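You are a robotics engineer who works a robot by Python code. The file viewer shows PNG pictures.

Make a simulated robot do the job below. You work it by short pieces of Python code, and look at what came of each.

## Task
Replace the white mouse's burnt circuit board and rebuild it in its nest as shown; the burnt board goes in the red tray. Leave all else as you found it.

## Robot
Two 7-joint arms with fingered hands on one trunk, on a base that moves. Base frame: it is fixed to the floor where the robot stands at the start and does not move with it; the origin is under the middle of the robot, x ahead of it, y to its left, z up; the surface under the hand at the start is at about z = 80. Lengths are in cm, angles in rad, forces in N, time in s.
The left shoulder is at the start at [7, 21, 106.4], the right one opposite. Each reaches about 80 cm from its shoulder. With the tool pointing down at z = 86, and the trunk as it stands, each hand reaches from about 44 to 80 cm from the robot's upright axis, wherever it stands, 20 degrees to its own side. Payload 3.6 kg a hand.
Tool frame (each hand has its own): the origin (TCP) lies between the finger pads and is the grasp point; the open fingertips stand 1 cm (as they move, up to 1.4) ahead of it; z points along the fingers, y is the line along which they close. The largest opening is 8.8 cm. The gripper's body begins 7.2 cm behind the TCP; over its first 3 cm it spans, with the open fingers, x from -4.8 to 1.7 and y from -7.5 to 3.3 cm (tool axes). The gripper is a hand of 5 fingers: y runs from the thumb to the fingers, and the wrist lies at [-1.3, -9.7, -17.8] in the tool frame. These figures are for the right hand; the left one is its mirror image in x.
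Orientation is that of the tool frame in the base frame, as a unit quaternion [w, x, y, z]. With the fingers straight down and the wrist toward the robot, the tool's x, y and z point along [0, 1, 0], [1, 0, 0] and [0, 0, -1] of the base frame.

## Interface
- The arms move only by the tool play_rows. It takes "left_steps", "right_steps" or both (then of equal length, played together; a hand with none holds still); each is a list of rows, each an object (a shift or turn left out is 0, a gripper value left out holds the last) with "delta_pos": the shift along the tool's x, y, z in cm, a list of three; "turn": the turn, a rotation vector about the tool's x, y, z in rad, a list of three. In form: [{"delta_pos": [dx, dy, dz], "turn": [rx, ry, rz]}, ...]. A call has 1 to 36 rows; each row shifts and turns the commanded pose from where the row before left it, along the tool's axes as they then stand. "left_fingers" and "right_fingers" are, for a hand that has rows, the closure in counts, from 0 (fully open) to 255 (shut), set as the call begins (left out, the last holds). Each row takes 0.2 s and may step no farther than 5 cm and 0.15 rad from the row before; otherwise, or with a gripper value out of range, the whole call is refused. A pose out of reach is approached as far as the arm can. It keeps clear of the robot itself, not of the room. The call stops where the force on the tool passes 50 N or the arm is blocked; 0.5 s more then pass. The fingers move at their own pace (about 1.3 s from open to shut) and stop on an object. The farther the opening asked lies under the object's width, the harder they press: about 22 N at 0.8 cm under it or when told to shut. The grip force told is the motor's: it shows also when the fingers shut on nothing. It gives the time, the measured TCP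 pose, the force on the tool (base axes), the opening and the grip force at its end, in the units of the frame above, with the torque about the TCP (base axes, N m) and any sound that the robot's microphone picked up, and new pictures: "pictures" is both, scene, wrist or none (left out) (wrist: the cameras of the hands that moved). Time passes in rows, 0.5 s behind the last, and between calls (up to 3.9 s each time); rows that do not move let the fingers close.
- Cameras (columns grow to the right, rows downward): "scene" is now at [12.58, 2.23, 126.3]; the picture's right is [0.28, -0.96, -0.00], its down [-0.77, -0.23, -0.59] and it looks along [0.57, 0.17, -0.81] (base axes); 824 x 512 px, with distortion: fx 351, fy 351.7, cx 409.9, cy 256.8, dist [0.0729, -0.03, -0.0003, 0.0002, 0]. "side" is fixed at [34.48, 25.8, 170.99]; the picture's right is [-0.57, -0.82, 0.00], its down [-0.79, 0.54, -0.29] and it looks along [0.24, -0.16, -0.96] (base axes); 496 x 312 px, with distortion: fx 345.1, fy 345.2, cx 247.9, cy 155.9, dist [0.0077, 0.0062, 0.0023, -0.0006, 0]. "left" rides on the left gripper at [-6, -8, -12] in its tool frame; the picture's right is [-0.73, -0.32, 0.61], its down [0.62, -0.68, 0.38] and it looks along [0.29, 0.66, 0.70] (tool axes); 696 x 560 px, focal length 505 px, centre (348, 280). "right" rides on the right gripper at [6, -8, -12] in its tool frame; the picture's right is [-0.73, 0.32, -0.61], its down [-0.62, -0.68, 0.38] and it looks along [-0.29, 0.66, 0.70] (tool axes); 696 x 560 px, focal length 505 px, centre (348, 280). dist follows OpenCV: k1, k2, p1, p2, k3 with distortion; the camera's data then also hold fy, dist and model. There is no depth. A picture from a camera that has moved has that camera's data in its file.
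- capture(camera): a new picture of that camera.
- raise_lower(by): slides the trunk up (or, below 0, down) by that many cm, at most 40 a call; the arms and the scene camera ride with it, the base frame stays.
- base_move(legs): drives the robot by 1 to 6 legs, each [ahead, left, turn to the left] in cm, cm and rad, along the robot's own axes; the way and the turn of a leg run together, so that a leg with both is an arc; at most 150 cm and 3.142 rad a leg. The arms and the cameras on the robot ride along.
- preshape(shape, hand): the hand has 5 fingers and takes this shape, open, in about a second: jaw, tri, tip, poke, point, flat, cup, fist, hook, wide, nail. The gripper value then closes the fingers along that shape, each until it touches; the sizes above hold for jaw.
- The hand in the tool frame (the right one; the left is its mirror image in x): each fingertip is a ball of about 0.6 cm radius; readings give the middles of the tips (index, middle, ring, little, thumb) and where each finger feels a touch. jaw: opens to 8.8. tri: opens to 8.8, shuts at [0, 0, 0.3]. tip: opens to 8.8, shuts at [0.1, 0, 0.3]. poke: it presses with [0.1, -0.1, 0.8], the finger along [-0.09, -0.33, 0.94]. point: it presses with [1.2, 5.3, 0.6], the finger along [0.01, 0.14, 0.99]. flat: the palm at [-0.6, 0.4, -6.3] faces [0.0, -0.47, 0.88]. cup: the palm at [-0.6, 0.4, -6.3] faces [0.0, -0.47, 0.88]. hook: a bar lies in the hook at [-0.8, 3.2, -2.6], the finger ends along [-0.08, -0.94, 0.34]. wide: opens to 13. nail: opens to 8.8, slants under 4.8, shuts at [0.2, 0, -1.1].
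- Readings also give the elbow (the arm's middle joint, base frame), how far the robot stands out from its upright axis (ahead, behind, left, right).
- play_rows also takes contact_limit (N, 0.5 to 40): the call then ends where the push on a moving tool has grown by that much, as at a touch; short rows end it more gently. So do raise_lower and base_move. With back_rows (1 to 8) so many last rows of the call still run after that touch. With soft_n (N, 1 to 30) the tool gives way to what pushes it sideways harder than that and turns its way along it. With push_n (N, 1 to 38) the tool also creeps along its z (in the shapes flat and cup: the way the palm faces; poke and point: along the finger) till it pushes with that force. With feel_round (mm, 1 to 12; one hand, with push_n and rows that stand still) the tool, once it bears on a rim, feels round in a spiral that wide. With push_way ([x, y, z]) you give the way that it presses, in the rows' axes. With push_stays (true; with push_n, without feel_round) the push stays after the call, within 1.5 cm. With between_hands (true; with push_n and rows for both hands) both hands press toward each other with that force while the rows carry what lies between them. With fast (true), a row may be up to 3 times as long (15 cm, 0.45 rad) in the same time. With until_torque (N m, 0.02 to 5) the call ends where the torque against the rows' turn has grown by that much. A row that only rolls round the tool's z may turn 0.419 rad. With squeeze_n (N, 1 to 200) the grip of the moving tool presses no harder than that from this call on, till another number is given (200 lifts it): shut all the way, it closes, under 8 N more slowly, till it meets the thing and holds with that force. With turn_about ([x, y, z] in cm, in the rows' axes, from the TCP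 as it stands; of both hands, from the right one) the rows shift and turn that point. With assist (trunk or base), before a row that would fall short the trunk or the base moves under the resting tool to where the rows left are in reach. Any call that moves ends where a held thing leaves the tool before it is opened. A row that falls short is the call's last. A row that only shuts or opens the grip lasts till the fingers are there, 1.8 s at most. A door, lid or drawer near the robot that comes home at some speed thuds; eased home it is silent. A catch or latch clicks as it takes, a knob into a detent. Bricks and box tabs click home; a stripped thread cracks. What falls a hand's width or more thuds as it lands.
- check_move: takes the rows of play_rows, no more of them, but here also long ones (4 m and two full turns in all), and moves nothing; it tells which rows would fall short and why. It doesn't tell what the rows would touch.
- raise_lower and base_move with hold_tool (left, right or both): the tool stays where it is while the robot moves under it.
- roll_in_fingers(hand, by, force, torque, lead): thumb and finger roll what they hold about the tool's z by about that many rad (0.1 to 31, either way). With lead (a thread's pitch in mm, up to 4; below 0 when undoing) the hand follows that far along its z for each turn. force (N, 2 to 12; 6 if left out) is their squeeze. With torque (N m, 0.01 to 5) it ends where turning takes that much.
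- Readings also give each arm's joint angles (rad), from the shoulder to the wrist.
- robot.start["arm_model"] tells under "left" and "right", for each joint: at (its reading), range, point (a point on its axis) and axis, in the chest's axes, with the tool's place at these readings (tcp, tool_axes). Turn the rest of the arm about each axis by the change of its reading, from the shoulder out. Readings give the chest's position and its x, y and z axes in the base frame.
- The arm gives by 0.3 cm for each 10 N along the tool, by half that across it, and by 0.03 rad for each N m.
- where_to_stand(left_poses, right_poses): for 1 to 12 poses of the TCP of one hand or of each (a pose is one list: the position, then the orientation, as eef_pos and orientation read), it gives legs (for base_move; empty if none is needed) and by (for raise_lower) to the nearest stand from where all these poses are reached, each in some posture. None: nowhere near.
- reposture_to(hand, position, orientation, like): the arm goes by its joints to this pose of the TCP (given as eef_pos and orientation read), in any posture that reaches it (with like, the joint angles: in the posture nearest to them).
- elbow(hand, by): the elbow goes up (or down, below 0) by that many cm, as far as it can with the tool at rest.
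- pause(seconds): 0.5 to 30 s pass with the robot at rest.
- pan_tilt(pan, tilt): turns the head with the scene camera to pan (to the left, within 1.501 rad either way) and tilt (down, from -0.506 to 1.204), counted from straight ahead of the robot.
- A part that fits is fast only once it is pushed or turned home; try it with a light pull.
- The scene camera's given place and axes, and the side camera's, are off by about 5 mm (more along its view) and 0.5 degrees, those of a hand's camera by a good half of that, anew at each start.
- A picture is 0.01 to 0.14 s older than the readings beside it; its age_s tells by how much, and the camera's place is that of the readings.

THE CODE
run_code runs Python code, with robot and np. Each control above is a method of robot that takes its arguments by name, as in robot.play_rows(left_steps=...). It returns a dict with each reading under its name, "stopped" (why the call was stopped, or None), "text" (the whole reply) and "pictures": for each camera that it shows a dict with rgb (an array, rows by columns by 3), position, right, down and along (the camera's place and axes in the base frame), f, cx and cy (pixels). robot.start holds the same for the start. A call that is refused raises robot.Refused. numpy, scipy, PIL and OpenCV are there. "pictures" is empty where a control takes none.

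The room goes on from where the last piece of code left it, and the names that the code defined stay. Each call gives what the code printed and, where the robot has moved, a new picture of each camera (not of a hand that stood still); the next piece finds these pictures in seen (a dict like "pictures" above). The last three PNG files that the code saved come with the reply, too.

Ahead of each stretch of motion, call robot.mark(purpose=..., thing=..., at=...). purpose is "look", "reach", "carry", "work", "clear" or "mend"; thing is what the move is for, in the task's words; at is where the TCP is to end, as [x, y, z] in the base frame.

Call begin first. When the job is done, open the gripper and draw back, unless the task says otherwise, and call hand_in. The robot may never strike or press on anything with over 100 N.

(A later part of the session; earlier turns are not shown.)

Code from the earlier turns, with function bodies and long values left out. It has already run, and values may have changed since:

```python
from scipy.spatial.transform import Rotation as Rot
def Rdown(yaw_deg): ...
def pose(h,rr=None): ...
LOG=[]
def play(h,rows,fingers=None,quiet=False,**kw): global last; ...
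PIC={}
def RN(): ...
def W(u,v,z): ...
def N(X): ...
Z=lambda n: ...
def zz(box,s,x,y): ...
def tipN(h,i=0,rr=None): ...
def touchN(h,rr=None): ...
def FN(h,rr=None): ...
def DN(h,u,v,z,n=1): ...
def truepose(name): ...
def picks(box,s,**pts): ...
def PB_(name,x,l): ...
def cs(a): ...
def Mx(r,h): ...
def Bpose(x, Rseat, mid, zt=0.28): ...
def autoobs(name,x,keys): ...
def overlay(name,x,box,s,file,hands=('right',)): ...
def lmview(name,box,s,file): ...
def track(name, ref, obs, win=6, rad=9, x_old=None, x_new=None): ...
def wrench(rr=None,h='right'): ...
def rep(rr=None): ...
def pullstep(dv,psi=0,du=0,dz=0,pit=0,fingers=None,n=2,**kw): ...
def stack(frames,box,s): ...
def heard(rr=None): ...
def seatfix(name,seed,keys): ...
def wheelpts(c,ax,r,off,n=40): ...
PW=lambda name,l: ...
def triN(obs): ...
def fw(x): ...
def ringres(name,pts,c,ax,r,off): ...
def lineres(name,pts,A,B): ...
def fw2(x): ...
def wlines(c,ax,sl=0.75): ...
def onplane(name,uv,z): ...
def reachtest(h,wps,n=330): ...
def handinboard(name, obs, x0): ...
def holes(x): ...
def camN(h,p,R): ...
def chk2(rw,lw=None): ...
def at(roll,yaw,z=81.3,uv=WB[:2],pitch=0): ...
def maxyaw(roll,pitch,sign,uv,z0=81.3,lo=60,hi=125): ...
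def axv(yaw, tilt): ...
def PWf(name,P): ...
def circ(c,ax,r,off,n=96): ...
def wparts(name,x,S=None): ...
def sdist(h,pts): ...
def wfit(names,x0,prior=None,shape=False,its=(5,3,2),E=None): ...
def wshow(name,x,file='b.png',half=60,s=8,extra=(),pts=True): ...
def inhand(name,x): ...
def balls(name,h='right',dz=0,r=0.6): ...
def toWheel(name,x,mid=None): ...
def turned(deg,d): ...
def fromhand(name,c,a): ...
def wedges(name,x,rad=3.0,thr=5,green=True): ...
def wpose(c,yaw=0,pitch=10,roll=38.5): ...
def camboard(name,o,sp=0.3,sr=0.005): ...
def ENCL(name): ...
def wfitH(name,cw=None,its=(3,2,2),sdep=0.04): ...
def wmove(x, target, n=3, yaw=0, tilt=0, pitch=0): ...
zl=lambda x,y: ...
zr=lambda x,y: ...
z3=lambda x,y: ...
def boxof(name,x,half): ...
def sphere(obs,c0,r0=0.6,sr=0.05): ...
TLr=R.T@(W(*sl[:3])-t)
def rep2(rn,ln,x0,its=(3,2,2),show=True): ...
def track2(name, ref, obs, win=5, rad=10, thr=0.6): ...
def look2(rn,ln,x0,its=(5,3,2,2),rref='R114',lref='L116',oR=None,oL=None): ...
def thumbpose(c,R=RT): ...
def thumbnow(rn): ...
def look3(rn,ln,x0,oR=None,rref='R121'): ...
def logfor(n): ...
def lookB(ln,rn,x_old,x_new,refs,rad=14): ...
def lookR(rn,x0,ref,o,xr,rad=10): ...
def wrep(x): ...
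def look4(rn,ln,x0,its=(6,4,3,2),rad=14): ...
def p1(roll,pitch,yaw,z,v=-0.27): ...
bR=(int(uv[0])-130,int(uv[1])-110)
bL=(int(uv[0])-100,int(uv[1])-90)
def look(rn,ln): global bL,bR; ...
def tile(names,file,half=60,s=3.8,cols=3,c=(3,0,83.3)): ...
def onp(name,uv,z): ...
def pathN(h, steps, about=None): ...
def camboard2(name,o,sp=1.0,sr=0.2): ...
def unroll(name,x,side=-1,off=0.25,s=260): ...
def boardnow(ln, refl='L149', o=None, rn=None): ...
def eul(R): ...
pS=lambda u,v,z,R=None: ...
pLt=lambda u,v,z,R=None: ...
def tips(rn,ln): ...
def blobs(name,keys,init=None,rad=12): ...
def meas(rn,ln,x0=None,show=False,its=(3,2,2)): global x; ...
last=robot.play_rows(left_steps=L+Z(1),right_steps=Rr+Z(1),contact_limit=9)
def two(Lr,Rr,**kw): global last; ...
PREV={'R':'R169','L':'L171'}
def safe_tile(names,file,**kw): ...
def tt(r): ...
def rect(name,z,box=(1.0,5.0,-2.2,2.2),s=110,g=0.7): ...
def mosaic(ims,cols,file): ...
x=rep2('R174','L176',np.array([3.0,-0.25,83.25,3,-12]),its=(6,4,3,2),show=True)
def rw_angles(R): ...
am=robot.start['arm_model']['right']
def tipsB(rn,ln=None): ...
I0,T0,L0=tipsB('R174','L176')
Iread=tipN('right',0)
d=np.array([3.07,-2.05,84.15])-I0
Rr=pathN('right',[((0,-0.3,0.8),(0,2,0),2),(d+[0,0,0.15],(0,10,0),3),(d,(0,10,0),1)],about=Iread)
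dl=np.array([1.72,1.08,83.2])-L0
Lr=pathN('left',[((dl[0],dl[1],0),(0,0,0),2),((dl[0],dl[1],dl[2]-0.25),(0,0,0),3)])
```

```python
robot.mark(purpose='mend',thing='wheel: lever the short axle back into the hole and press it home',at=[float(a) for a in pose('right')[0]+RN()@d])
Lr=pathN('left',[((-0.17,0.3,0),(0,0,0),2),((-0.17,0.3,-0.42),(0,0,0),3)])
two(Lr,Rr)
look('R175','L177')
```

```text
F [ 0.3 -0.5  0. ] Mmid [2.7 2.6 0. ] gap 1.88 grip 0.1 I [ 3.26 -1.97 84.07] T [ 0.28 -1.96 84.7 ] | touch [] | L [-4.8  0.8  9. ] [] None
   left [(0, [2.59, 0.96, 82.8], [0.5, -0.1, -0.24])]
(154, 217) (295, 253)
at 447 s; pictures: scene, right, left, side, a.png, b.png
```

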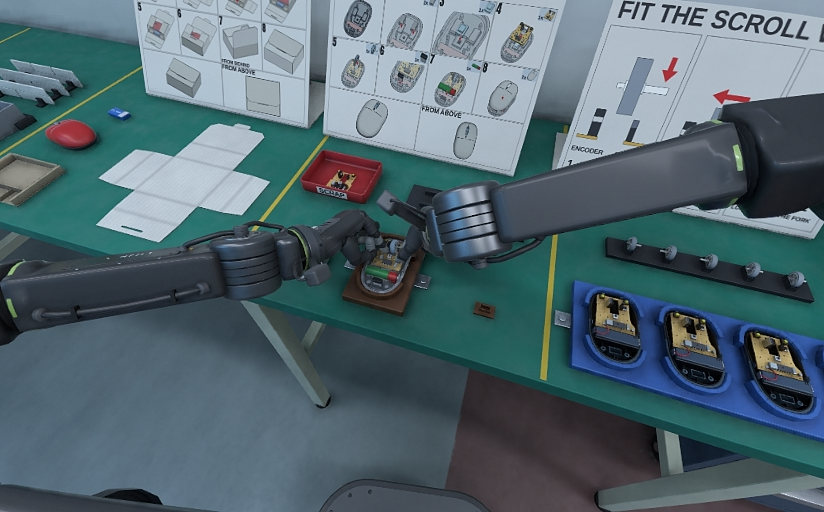

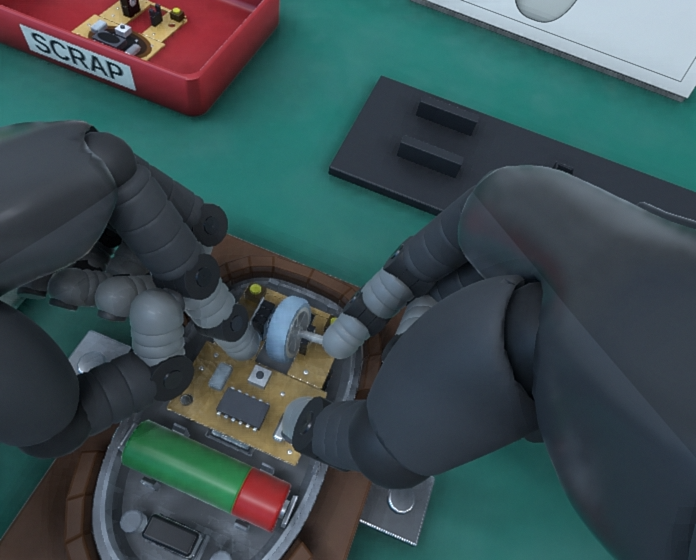

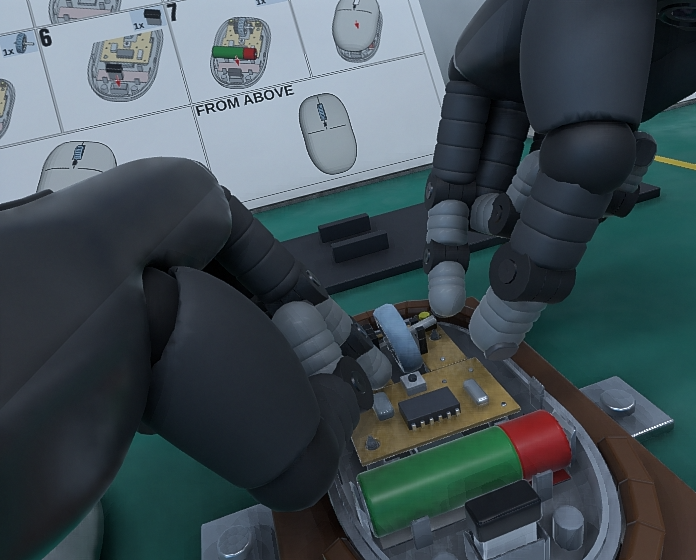

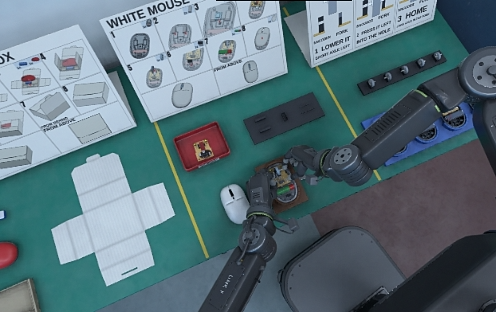

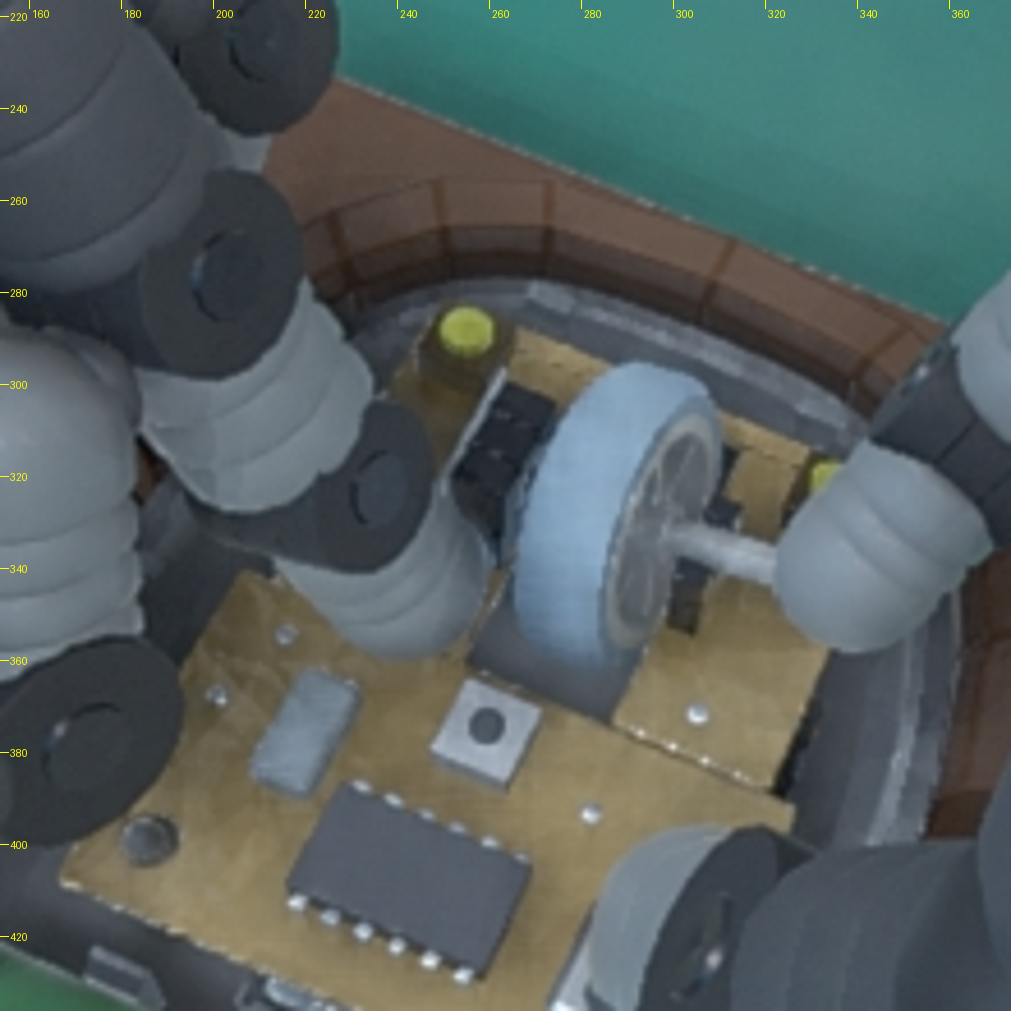

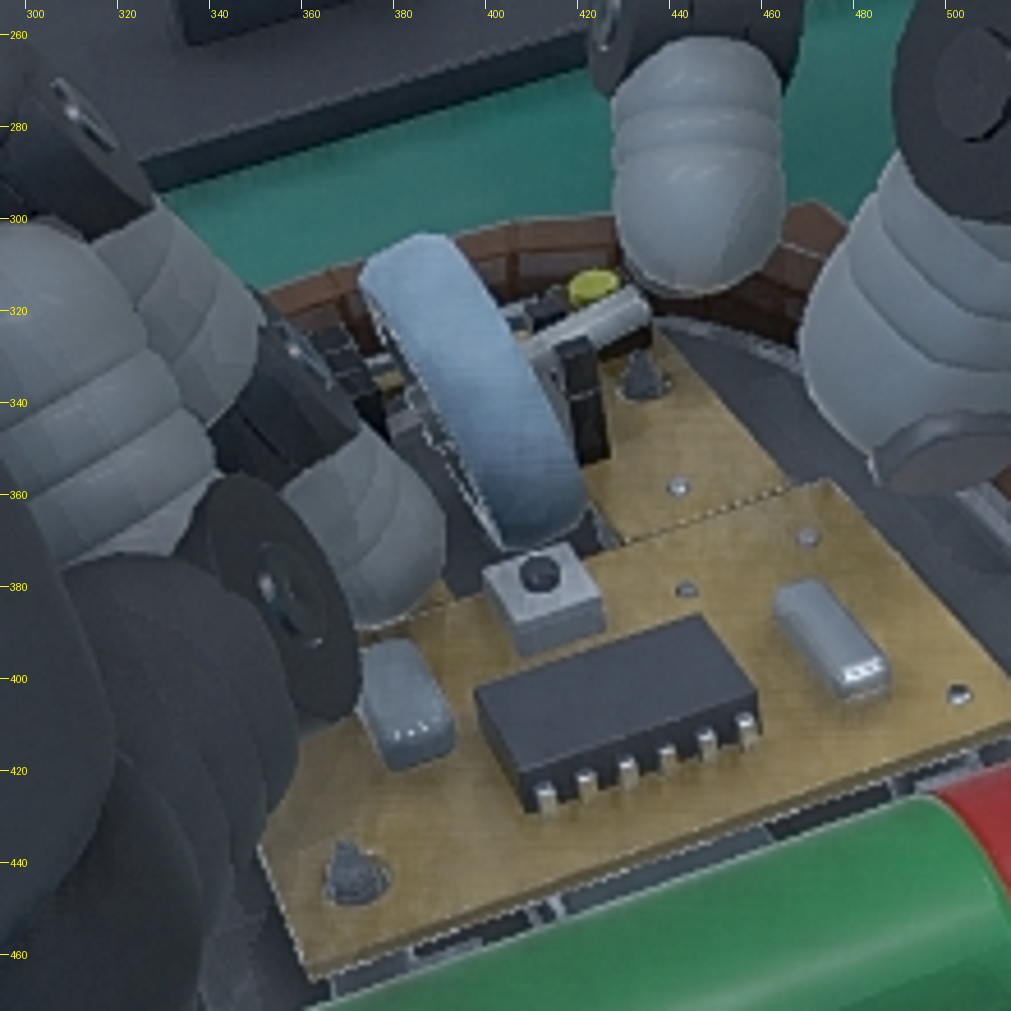

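```python
camboard('R175',picks(bR,4.6,dpi=(486,726),l2=(286,634),l3=(217,696),hL=(150,840),swL=(467,330),s1=(698,714),s2=(590,813)))
camboard('L177',picks(bL,4.6,dpi=(540,573),s1=(679,487),s2=(686,590),s3=(959,693),s4=(809,537),hL=(358,879),swR=(594,285),icRR=(757,690)))
PREV['R']='R175';PREV['L']='L177'
x=rep2('R175','L177',x,its=(4,3,2),show=False);wrep(x)
ob={'R175':[zz(bR,4.6,*p) for p in [(776,575),(785,612),(812,641),(850,652),(885,643),(790,527)]],
    'L177':[zz(bL,4.6,*p) for p in [(614,205),(622,247),(650,283),(693,296),(740,282),(775,245),(785,205)]]}
sp=sphere(ob,(3.07,-2.05,84.15))
print([a.round(2) for a in tipsB('R175','L177')])
```

```text
R175 [ 0.11 -0.01  0.03] [0.05 0.27 0.72] {'dpi': [0.1, -0.3], 'l2': [-0.2, 0.2], 'l3': [0.1, 0.1], 'hL': [0.0, -0.2], 'swL': [-0.1, -0.1], 's1': [-0.0, 0.3], 's2': [0.1, -0.0]}
L177 [ 0.16  0.11 -0.17] [0.26 0.15 0.48] {'dpi': [-0.2, -0.2], 's1': [0.0, -0.1], 's2': [0.1, -0.4], 's3': [0.1, -0.0], 's4': [-0.1, -0.0], 'hL': [0.1, 0.1], 'swR': [0.0, 0.3], 'icRR': [-0.0, 0.8]}
wheel [  3.05  -0.21  83.2    0.21 -12.06] sd [0.   0.   0.   0.17 0.15] rms px 0.31 {'R175': {'t': 63, 'l': 26, 's': 0}, 'L177': {'t': 65, 'l': 48, 's': 9}}
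 tip-hole [ 0.02 -0.02 -0.26] at fork [ 3.06 -0.85 83.33] inhand (array([1.27, 1.56, 1.92]), array([0.77, 0.04, 0.64]))
  tip [ 3.05  0.51 83.04] end [ 3.06 -1.53 83.48] at fork [ 3.06 -0.85 83.33]
[ 2.99 -1.98 84.11  0.57] [-0.01  0.01  0.01 -0.   -0.03 -0.01  0.   -0.    0.02  0.01 -0.01 -0.    0.02 -0.01]
[array([ 3.05, -2.1 , 84.04]), array([ 0.08, -2.12, 84.68]), array([ 2.17,  0.97, 83.21])]
at 447 s; pictures: none, as the robot has not moved
```

```python
two(DN('left',-0.12,0.03,0,3),pathN('right',[((0.06,0.06,-0.1),(0,0,0),1),((0.06,0.08,-0.26),(0,0,0),2),((0.06,0.26,-0.31),(0,0,0),3)]))
look('R176','L178')
def ball(rn,ln):
    # index ball centre in the board frame, from the camera's own (refitted) place
    tt,Rt=truepose(rn);tp=PIC[rn]['right_tips'];return N(tt+Rt@(np.array(tp[0])+IOFF))
tt,Rt=truepose('R175');IOFF=Rt.T@(W(*sp[:3])-tt)-np.array(PIC['R175']['right_tips'][0]);print(IOFF.round(2))
try:
    meas('R176','L178',np.array([3.04,-0.1,83.3,0,-3]),its=(5,3,2))
except Exception as e: print('err',e)
print(ball('R176','L178').round(2))
```

```text
F [ 0.8 -0.7  1.1] Mmid [ 3.9 -4.2 -0.9] gap 1.65 grip 0.0 I [ 3.05 -1.59 83.69] T [ 0.12 -1.64 84.34] | touch [(0, [-0.01, 0.31, -0.53])] | L [-5.8 -0.1  7.2] [] None
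   left [(0, [2.55, 1.13, 82.66], [0.47, -0.04, -0.38])]
(164, 224) (294, 251)
[ 0.15 -0.18  0.  ]
R176 [0.2  0.12 0.  ] [0.48 0.39 0.53] {'l0': [-0.6, 1.5], 'l2': [-0.0, -0.1], 'l3': [0.3, -0.0], 's1': [-0.1, -0.2], 's2': [0.2, -0.4], 's3': [0.1, 0.9], 's4': [-1.6, 1.9], 'dpi': [0.2, -1.1]}
L178 [ 0.2  -0.12 -0.07] [ 0.81 -0.17 -1.15] {'l1': [3.5, -1.2], 'l3': [-0.1, -0.2], 's1': [-0.5, 0.3], 's2': [-0.2, 1.0], 's3': [1.1, -0.2], 's4': [0.2, -0.3], 'dpi': [-0.6, 1.0]}
wheel [ 3.18 -0.12 83.1  -4.94 -5.06] sd [0.01 0.01 0.01 0.5  0.46] rms px 0.77 {'R176': {'t': 14, 'l': 17, 's': 7}, 'L178': {'t': 13, 'l': 20, 's': 5}}
 tip-hole [ 0.21  0.08 -0.26] at fork [ 3.12 -0.85 83.17] inhand (array([1.16, 1.72, 1.69]), array([0.84, 0.11, 0.53]))
  tip [ 3.25  0.6  83.04] end [ 3.07 -1.47 83.22] at fork [ 3.12 -0.85 83.17]
[ 2.89 -1.63 83.88]
at 450 s; pictures: scene, right, side, a.png, b.png
```

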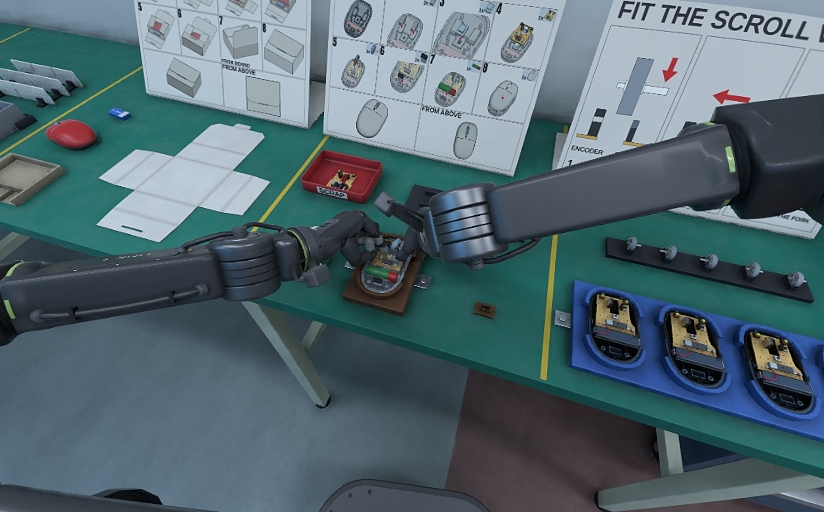

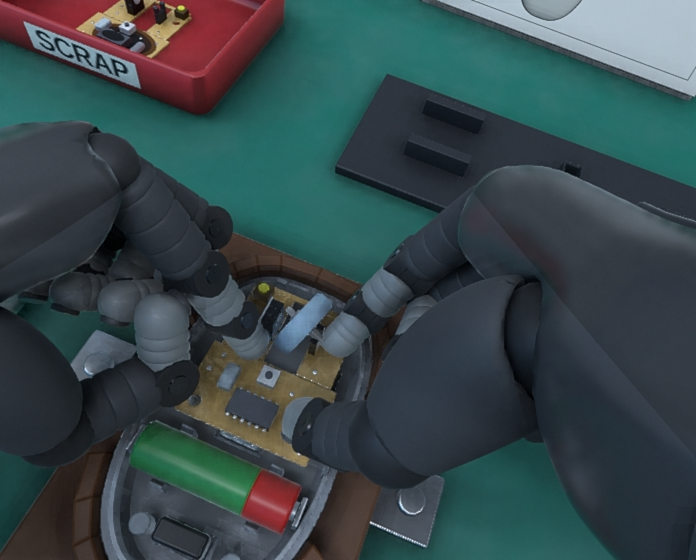

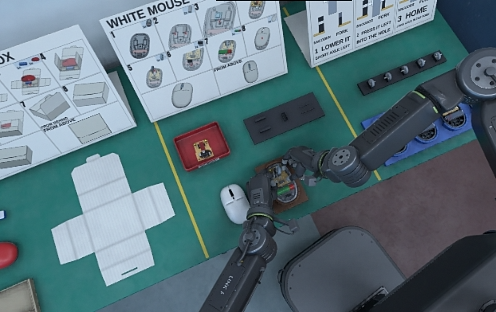

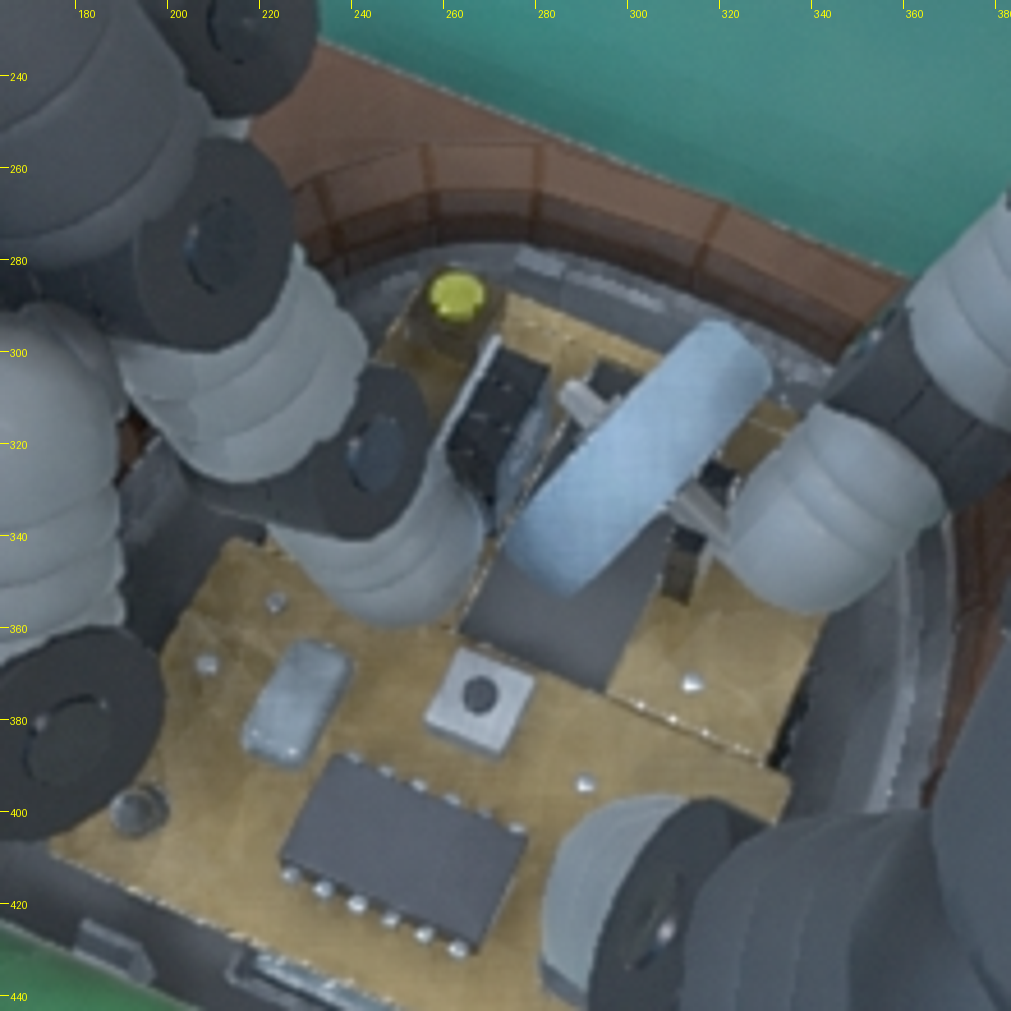

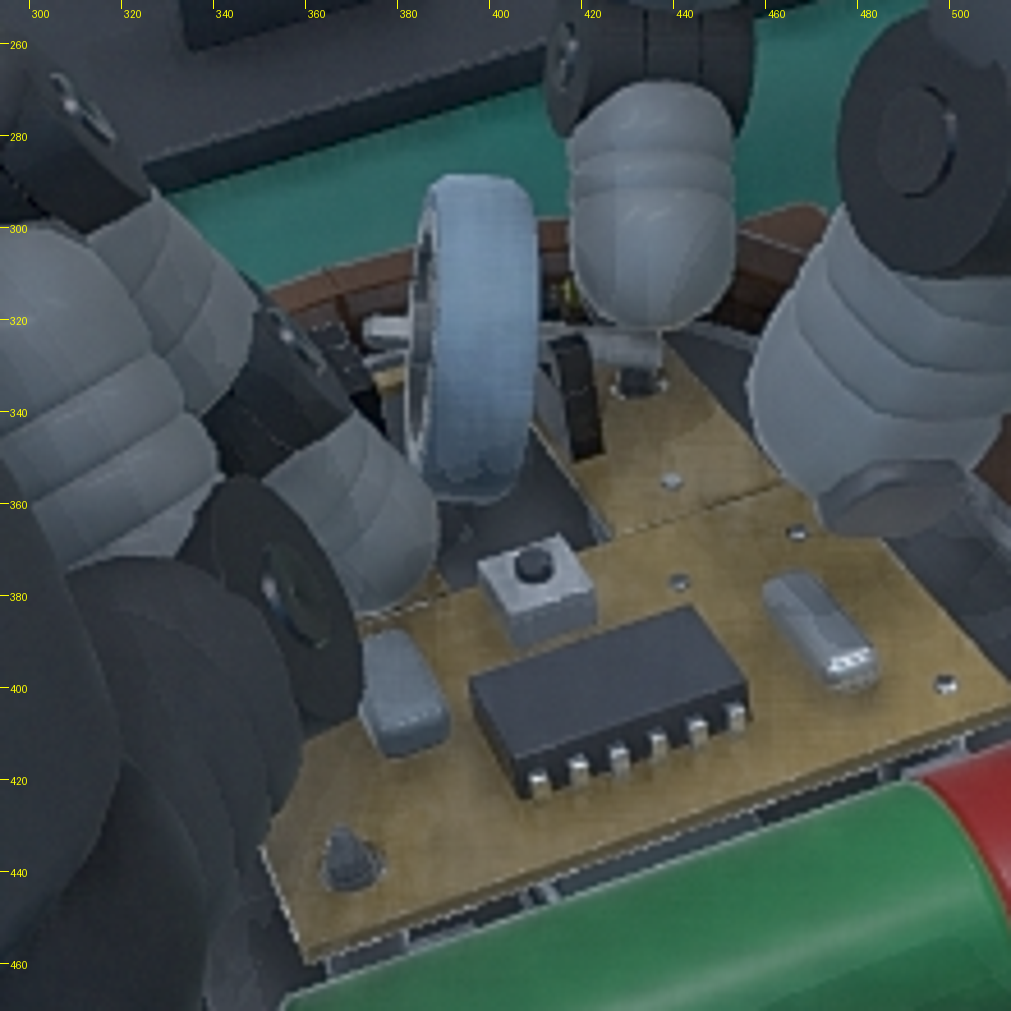

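```python
camboard('R176',picks(bR,4.6,dpi=(480,695),l2=(276,602),l3=(207,664),hL=(140,810),swL=(457,297),s1=(692,683),s2=(585,783)))
camboard('L178',picks(bL,4.6,dpi=(534,564),s1=(671,480),s2=(680,582),s3=(946,684),s4=(797,531),hL=(352,866),icRR=(747,681)))
x=rep2('R176','L178',np.array([3.3,-0.28,83.45,-21,11]),its=(8,5,3,2),show=True);wrep(x)
ob={'R176':[zz(bR,4.6,*p) for p in [(731,535),(740,572),(767,601),(805,612),(840,603),(745,487)]],
    'L178':[zz(bL,4.6,*p) for p in [(570,240),(578,283),(606,317),(648,331),(695,317),(727,280),(736,240)]]}
sp=sphere(ob,(3.0,-1.6,83.8));print(ball('R176','L178').round(2))
```

```text
R176 [ 0.1   0.24 -0.03] [-0.01  0.07  0.8 ] {'dpi': [0.1, -0.3], 'l2': [-0.2, 0.2], 'l3': [0.1, 0.3], 'hL': [0.1, -0.2], 'swL': [-0.1, -0.4], 's1': [0.0, 0.4], 's2': [-0.1, 0.0]}
L178 [ 0.14  0.14 -0.2 ] [ 0.22 -0.03  0.62] {'dpi': [-0.3, 0.0], 's1': [0.1, 0.2], 's2': [-0.4, -0.3], 's3': [0.1, -0.1], 's4': [0.4, -0.1], 'hL': [0.2, -0.1], 'icRR': [-0.0, 0.6]}
wheel [  3.18  -0.32  83.51 -15.62  14.33] sd [0.01 0.   0.01 0.15 0.18] rms px 0.61 {'R176': {'t': 73, 'l': 29, 's': 21}, 'L178': {'t': 70, 'l': 33, 's': 17}}
 tip-hole [ 0.34 -0.16  0.39] at fork [ 3.03 -0.85 83.37] inhand (array([1.17, 1.64, 1.26]), array([0.96, 0.22, 0.18]))
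  tip [ 3.37  0.36 83.69] end [ 2.83 -1.58 83.18] at fork [ 3.03 -0.85 83.37]
[ 3.01 -1.67 83.88  0.57] [-0.01  0.01  0.01 -0.   -0.02 -0.01  0.   -0.    0.01  0.01 -0.01 -0.    0.02 -0.01]
[ 2.9  -1.63 83.9 ]
at 450 s; pictures: a.png, b.png
```

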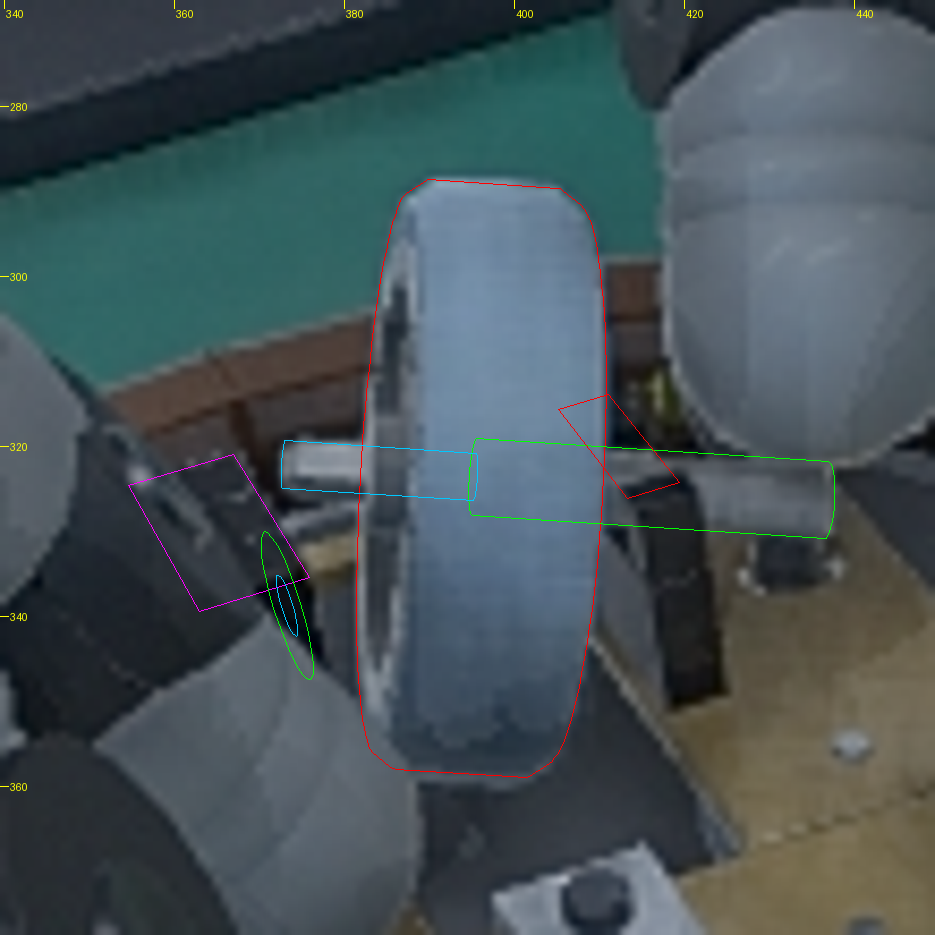

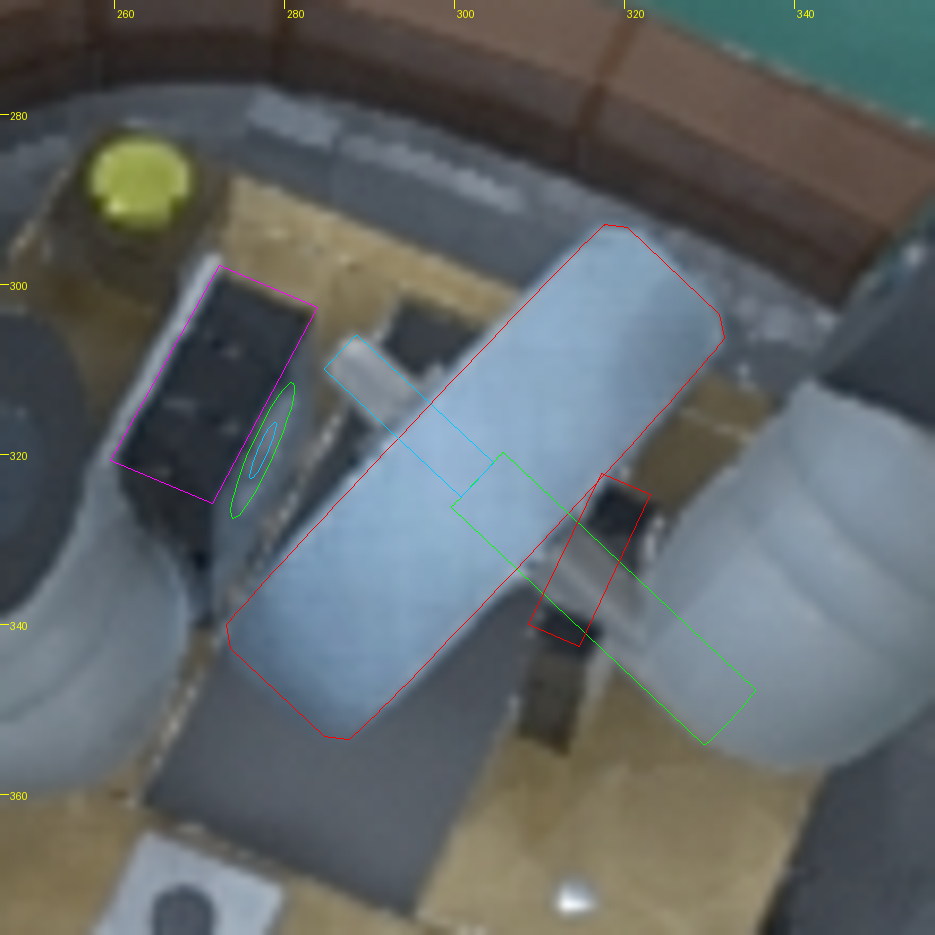

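```python
play('right',pathN('right',[((0,0,0.28),(0,0,0),4),((0.2,0,0.55),(0,0,0),1)]),quiet=True)
play('right',pathN('right',[((1.2,0.1,-0.1),(0,-7,0),4)],about=tipN('right',0)+[-0.9,0,0])+Z(2),fingers=255,quiet=True,squeeze_n=5);rep()
look('R177','L179')
```

```text
F [-0.1 -0.2  0. ] Mmid [-0.2  0.  -1.1] gap 0.01 grip 5.6 I [ 3.59 -1.42 84.49] T [ 2.78 -1.53 84.65] | touch [] | L [-6.7  0.5  7. ] [] None
(141, 268) (294, 251)
at 453 s; pictures: scene, right, side, a.png, b.png
```

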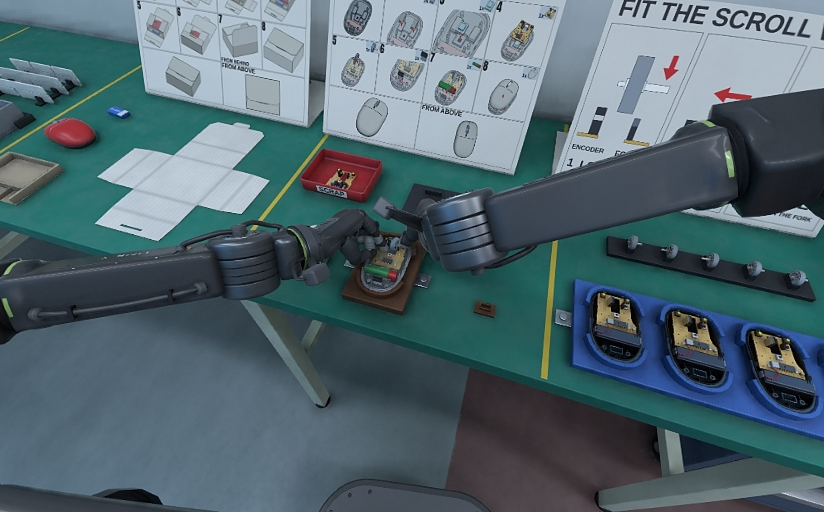

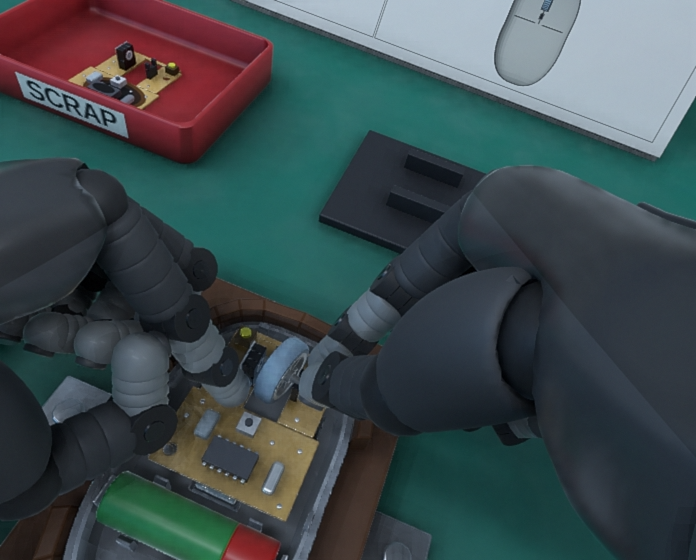

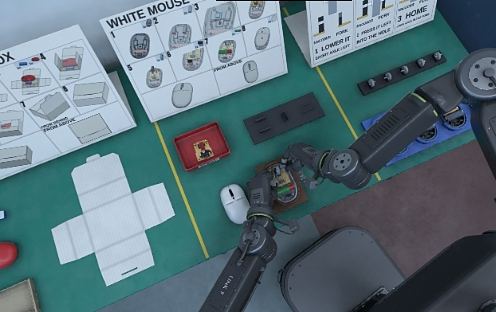

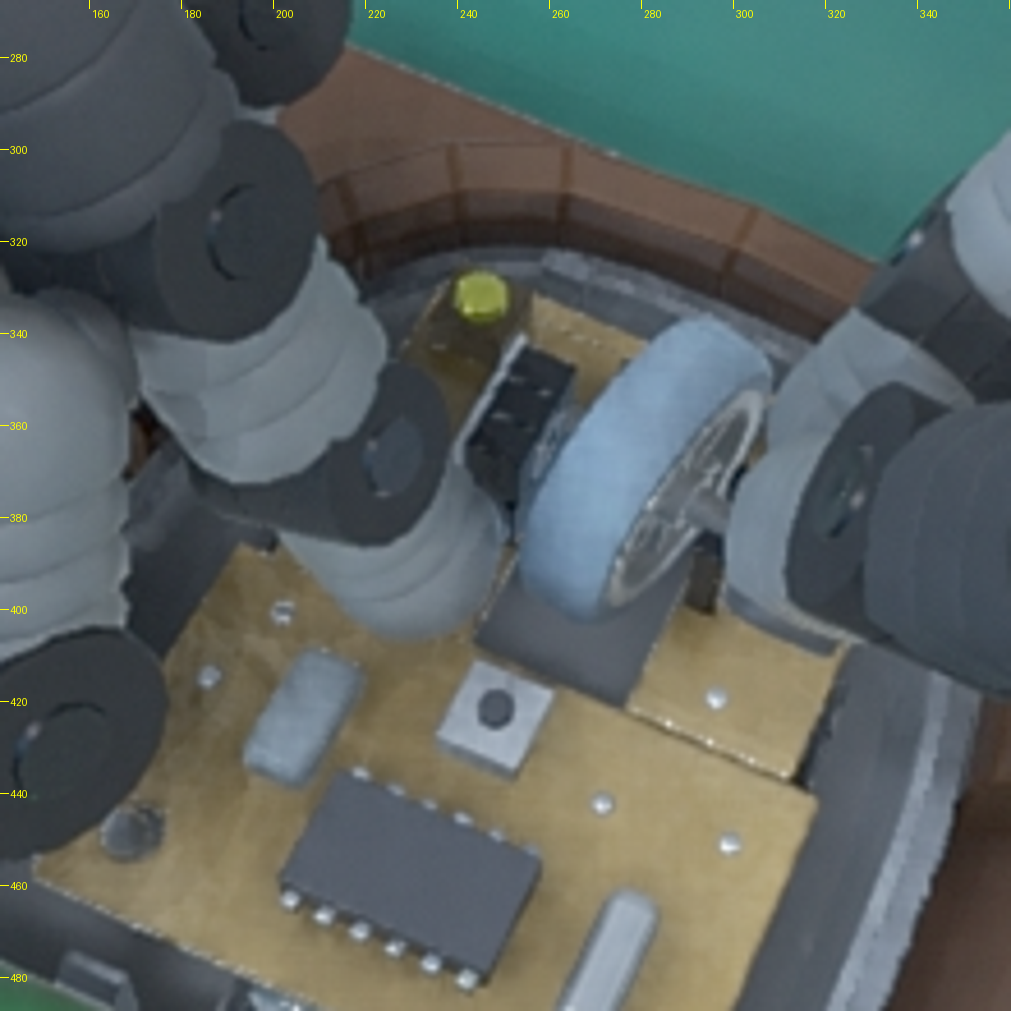

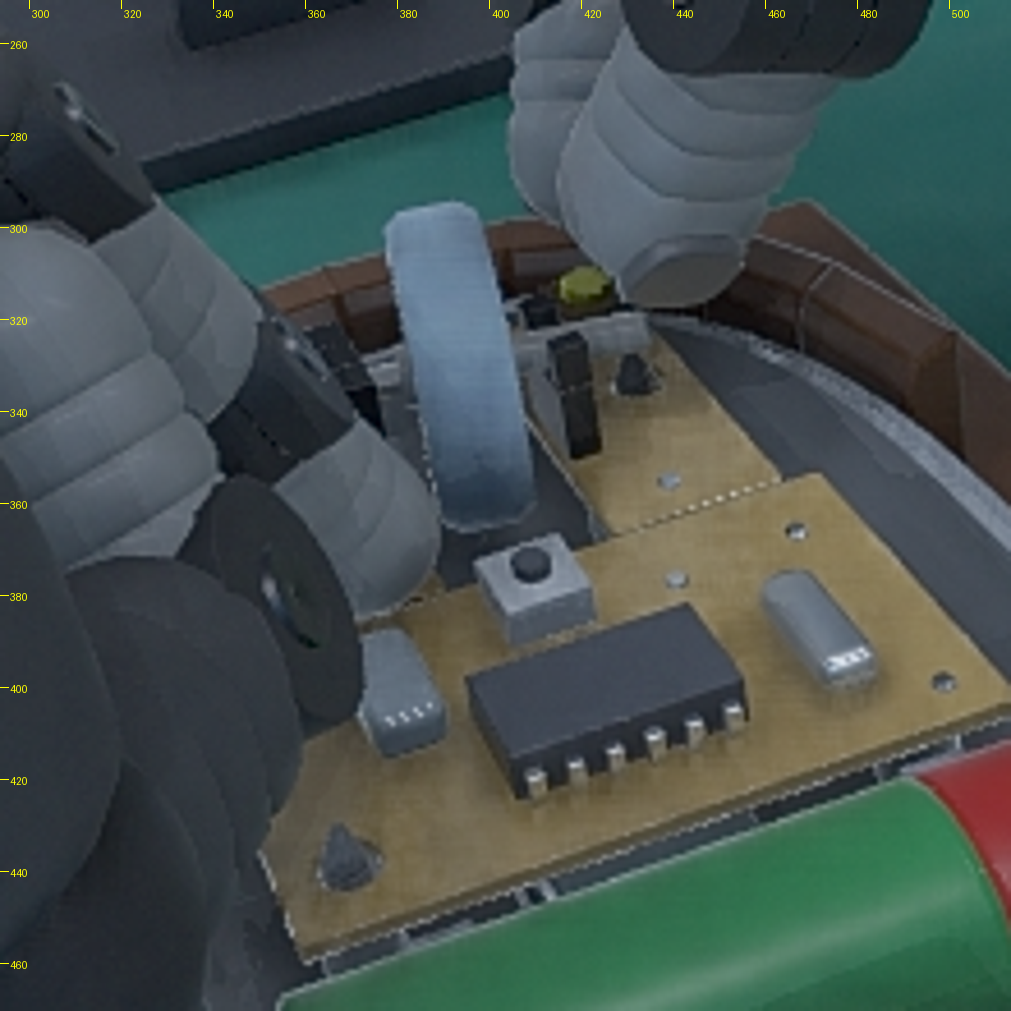

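```python
camboard('R177',picks(bR,4.6,dpi=(495,708),l2=(282,611),l3=(209,677),hL=(133,831),swL=(482,296),s1=(716,697),s2=(602,803),s4=(730,844)))
camboard('L179',picks(bL,4.6,dpi=(531,564),s1=(668,481),s2=(677,579),s3=(944,682),s4=(797,531),hL=(349,866),icRR=(745,680),swR=(586,283)))
PREV['R']='R177';PREV['L']='L179'
x=rep2('R177','L179',np.array([3.2,-0.3,83.3,-15,-5]),its=(8,5,3,2),show=True);wrep(x)
print([a.round(2) for a in tipsB('R177','L179')],ball('R177','L179').round(2),last['right_fingertips'])
ob={'R177':[zz(bR,4.6,*p) for p in [(768,425),(775,392),(790,362)]],
    'L179':[zz(bL,4.6,*p) for p in [(509,140),(514,175),(530,205),(555,222)]]}
sphere(ob,(3.5,-1.5,84.5),0.57,0.005)
ob={'R177':[zz(bR,4.6,*p) for p in [(727,530),(724,565),(733,497),(755,463)]],
    'L179':[zz(bL,4.6,*p) for p in [(558,190),(566,227),(590,262),(565,155)]]}
sphere(ob,(2.7,-1.5,84.5),0.66,0.02)
```

```text
R177 [ 0.01  0.17 -0.15] [0.03 0.32 0.73] {'dpi': [0.0, -0.3], 'l2': [0.2, 0.3], 'l3': [0.1, 0.1], 'hL': [-0.1, -0.1], 'swL': [-0.3, -0.3], 's1': [-0.0, 0.4], 's2': [0.0, -0.1], 's4': [-0.0, 0.1]}
L179 [ 0.17  0.19 -0.21] [0.02 0.06 0.49] {'dpi': [-0.3, -0.1], 's1': [0.3, -0.1], 's2': [-0.2, 0.2], 's3': [0.2, -0.0], 's4': [-0.0, -0.3], 'hL': [0.2, -0.1], 'icRR': [-0.1, 0.5], 'swR': [-0.0, 0.1]}
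wheel [  3.14  -0.22  83.32 -11.89  -0.24] sd [0.01 0.   0.01 0.15 0.16] rms px 0.41 {'R177': {'t': 62, 'l': 6, 's': 5}, 'L179': {'t': 72, 'l': 39, 's': 12}}
 tip-hole [ 0.26 -0.03  0.02] at fork [ 3.01 -0.85 83.33] inhand (array([0.79, 0.2 , 2.04]), array([0.86, 0.22, 0.45]))
  tip [ 3.29  0.49 83.32] end [ 2.86 -1.55 83.33] at fork [ 3.01 -0.85 83.33]
[array([ 3.41, -1.62, 84.4 ]), array([ 2.6 , -1.75, 84.56]), array([ 1.99,  0.95, 83.19])] [ 3.34 -1.5  84.46] [[0.04, 0.51, 0.42], [-0.75, -0.16, -4.42], [-2.15, -0.67, -4.79], [-3.03, -0.71, -5.57], [-0.01, -0.31, 0.26]]
[ 3.43 -1.48 84.56  0.57] [-0.01 -0.    0.03 -0.02 -0.02  0.01  0.01  0.  ]
[ 2.59 -1.63 84.57  0.66] [-0.02  0.01  0.    0.01  0.   -0.    0.   -0.    0.  ]
at 453 s; pictures: a.png, b.png
```

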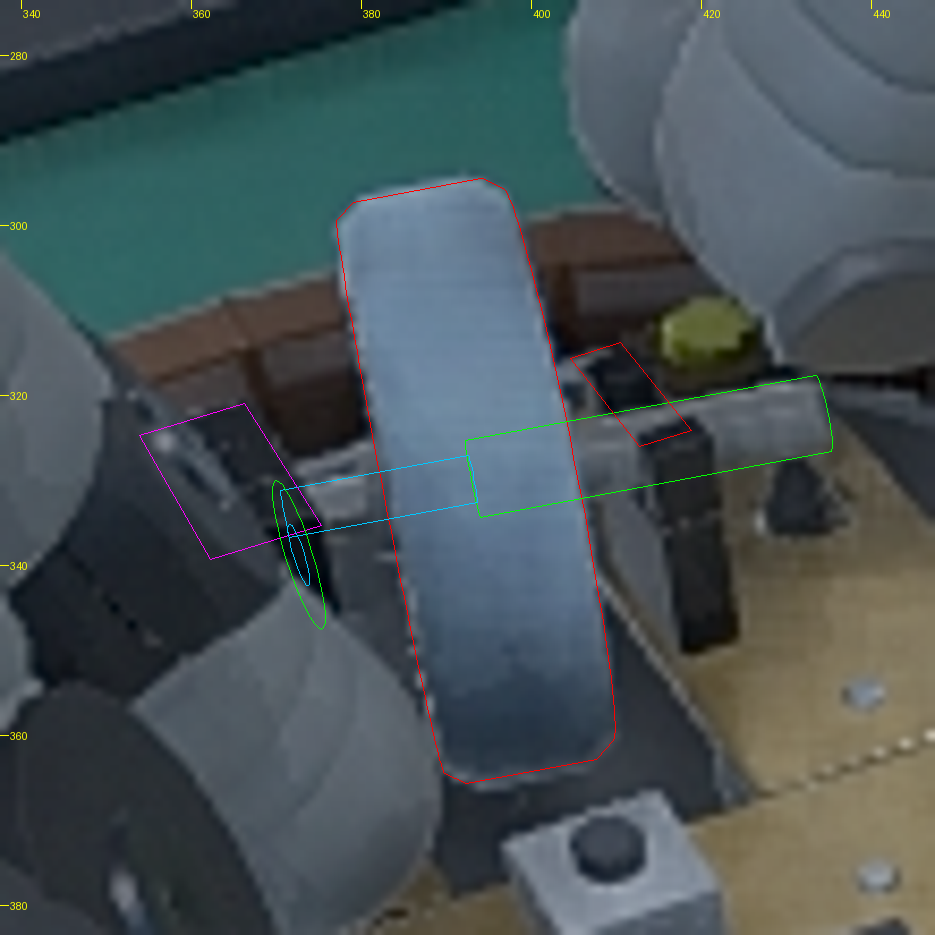

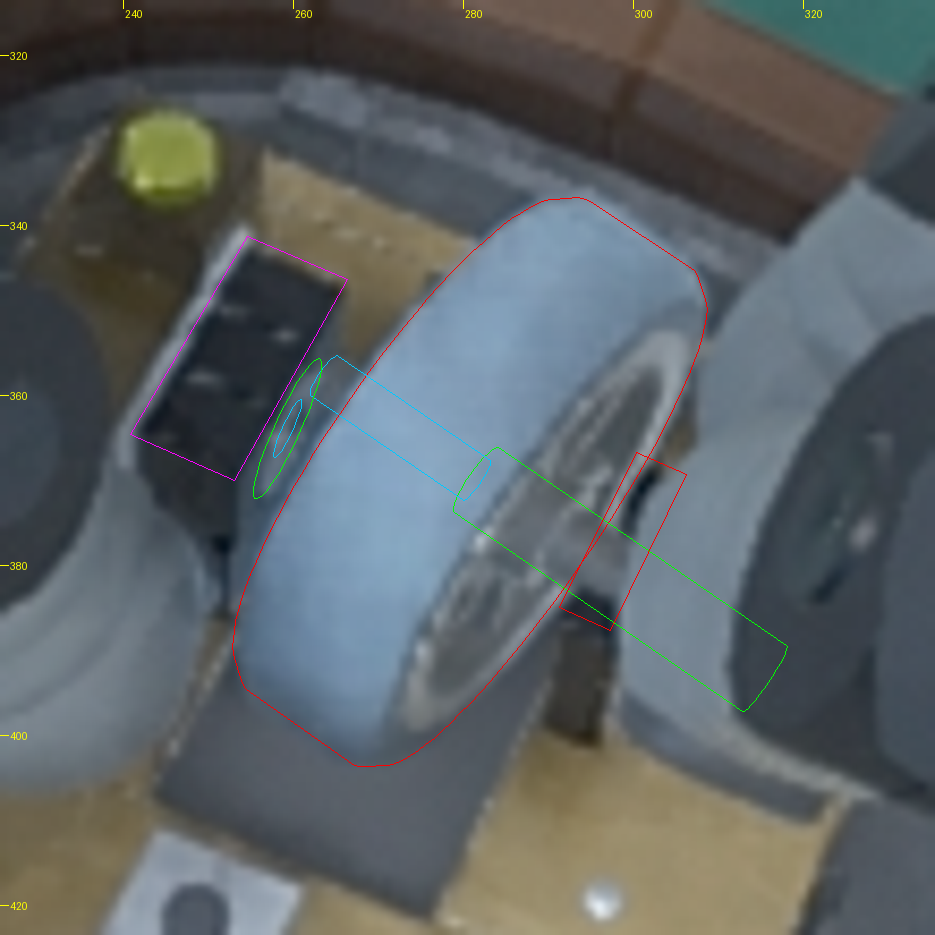

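```python
Inow=np.array([3.43,-1.48,84.56])+np.array([0.58,0,-0.03])   # where the index goes when the fingers open to 230
off=tipN('right',0)-np.array([3.43,-1.48,84.56])
tgt=np.array([2.42,-2.33,83.45]);d=tgt-Inow;print(d.round(2),rw_angles(pose('right')[1]))
t,R=pose('right');c=N(t+R@np.array([0.08,1.07,0.35]))
rows=pathN('right',[((d[0]*0.35,d[1],0.1),(0,5,0),2),((d[0],d[1],-0.3),(0,12,0),3),(d,(0,12,0),3)],about=c)
print(robot.check_move(right_steps=rows)['text'][:100])
play('right',rows,fingers=230,quiet=True);rep()
look('R178','L180')
```

```text
[-1.59 -0.85 -1.08] [28.3  2.9 -0.1]
every row is in reach
right fingertips at the last pose, as now bent (base frame): [[46.1, 5.1, 83.5
F [ 0.2 -0.2  0. ] Mmid [-1.7 -1.3  1. ] gap 0.81 grip 0.0 I [ 2.6  -2.31 83.35] T [ 0.66 -2.43 83.98] | touch [] | L [-2.6  1.2  7.7] [] None
(138, 199) (293, 254)
at 456 s; pictures: scene, right, side, a.png, b.png
```

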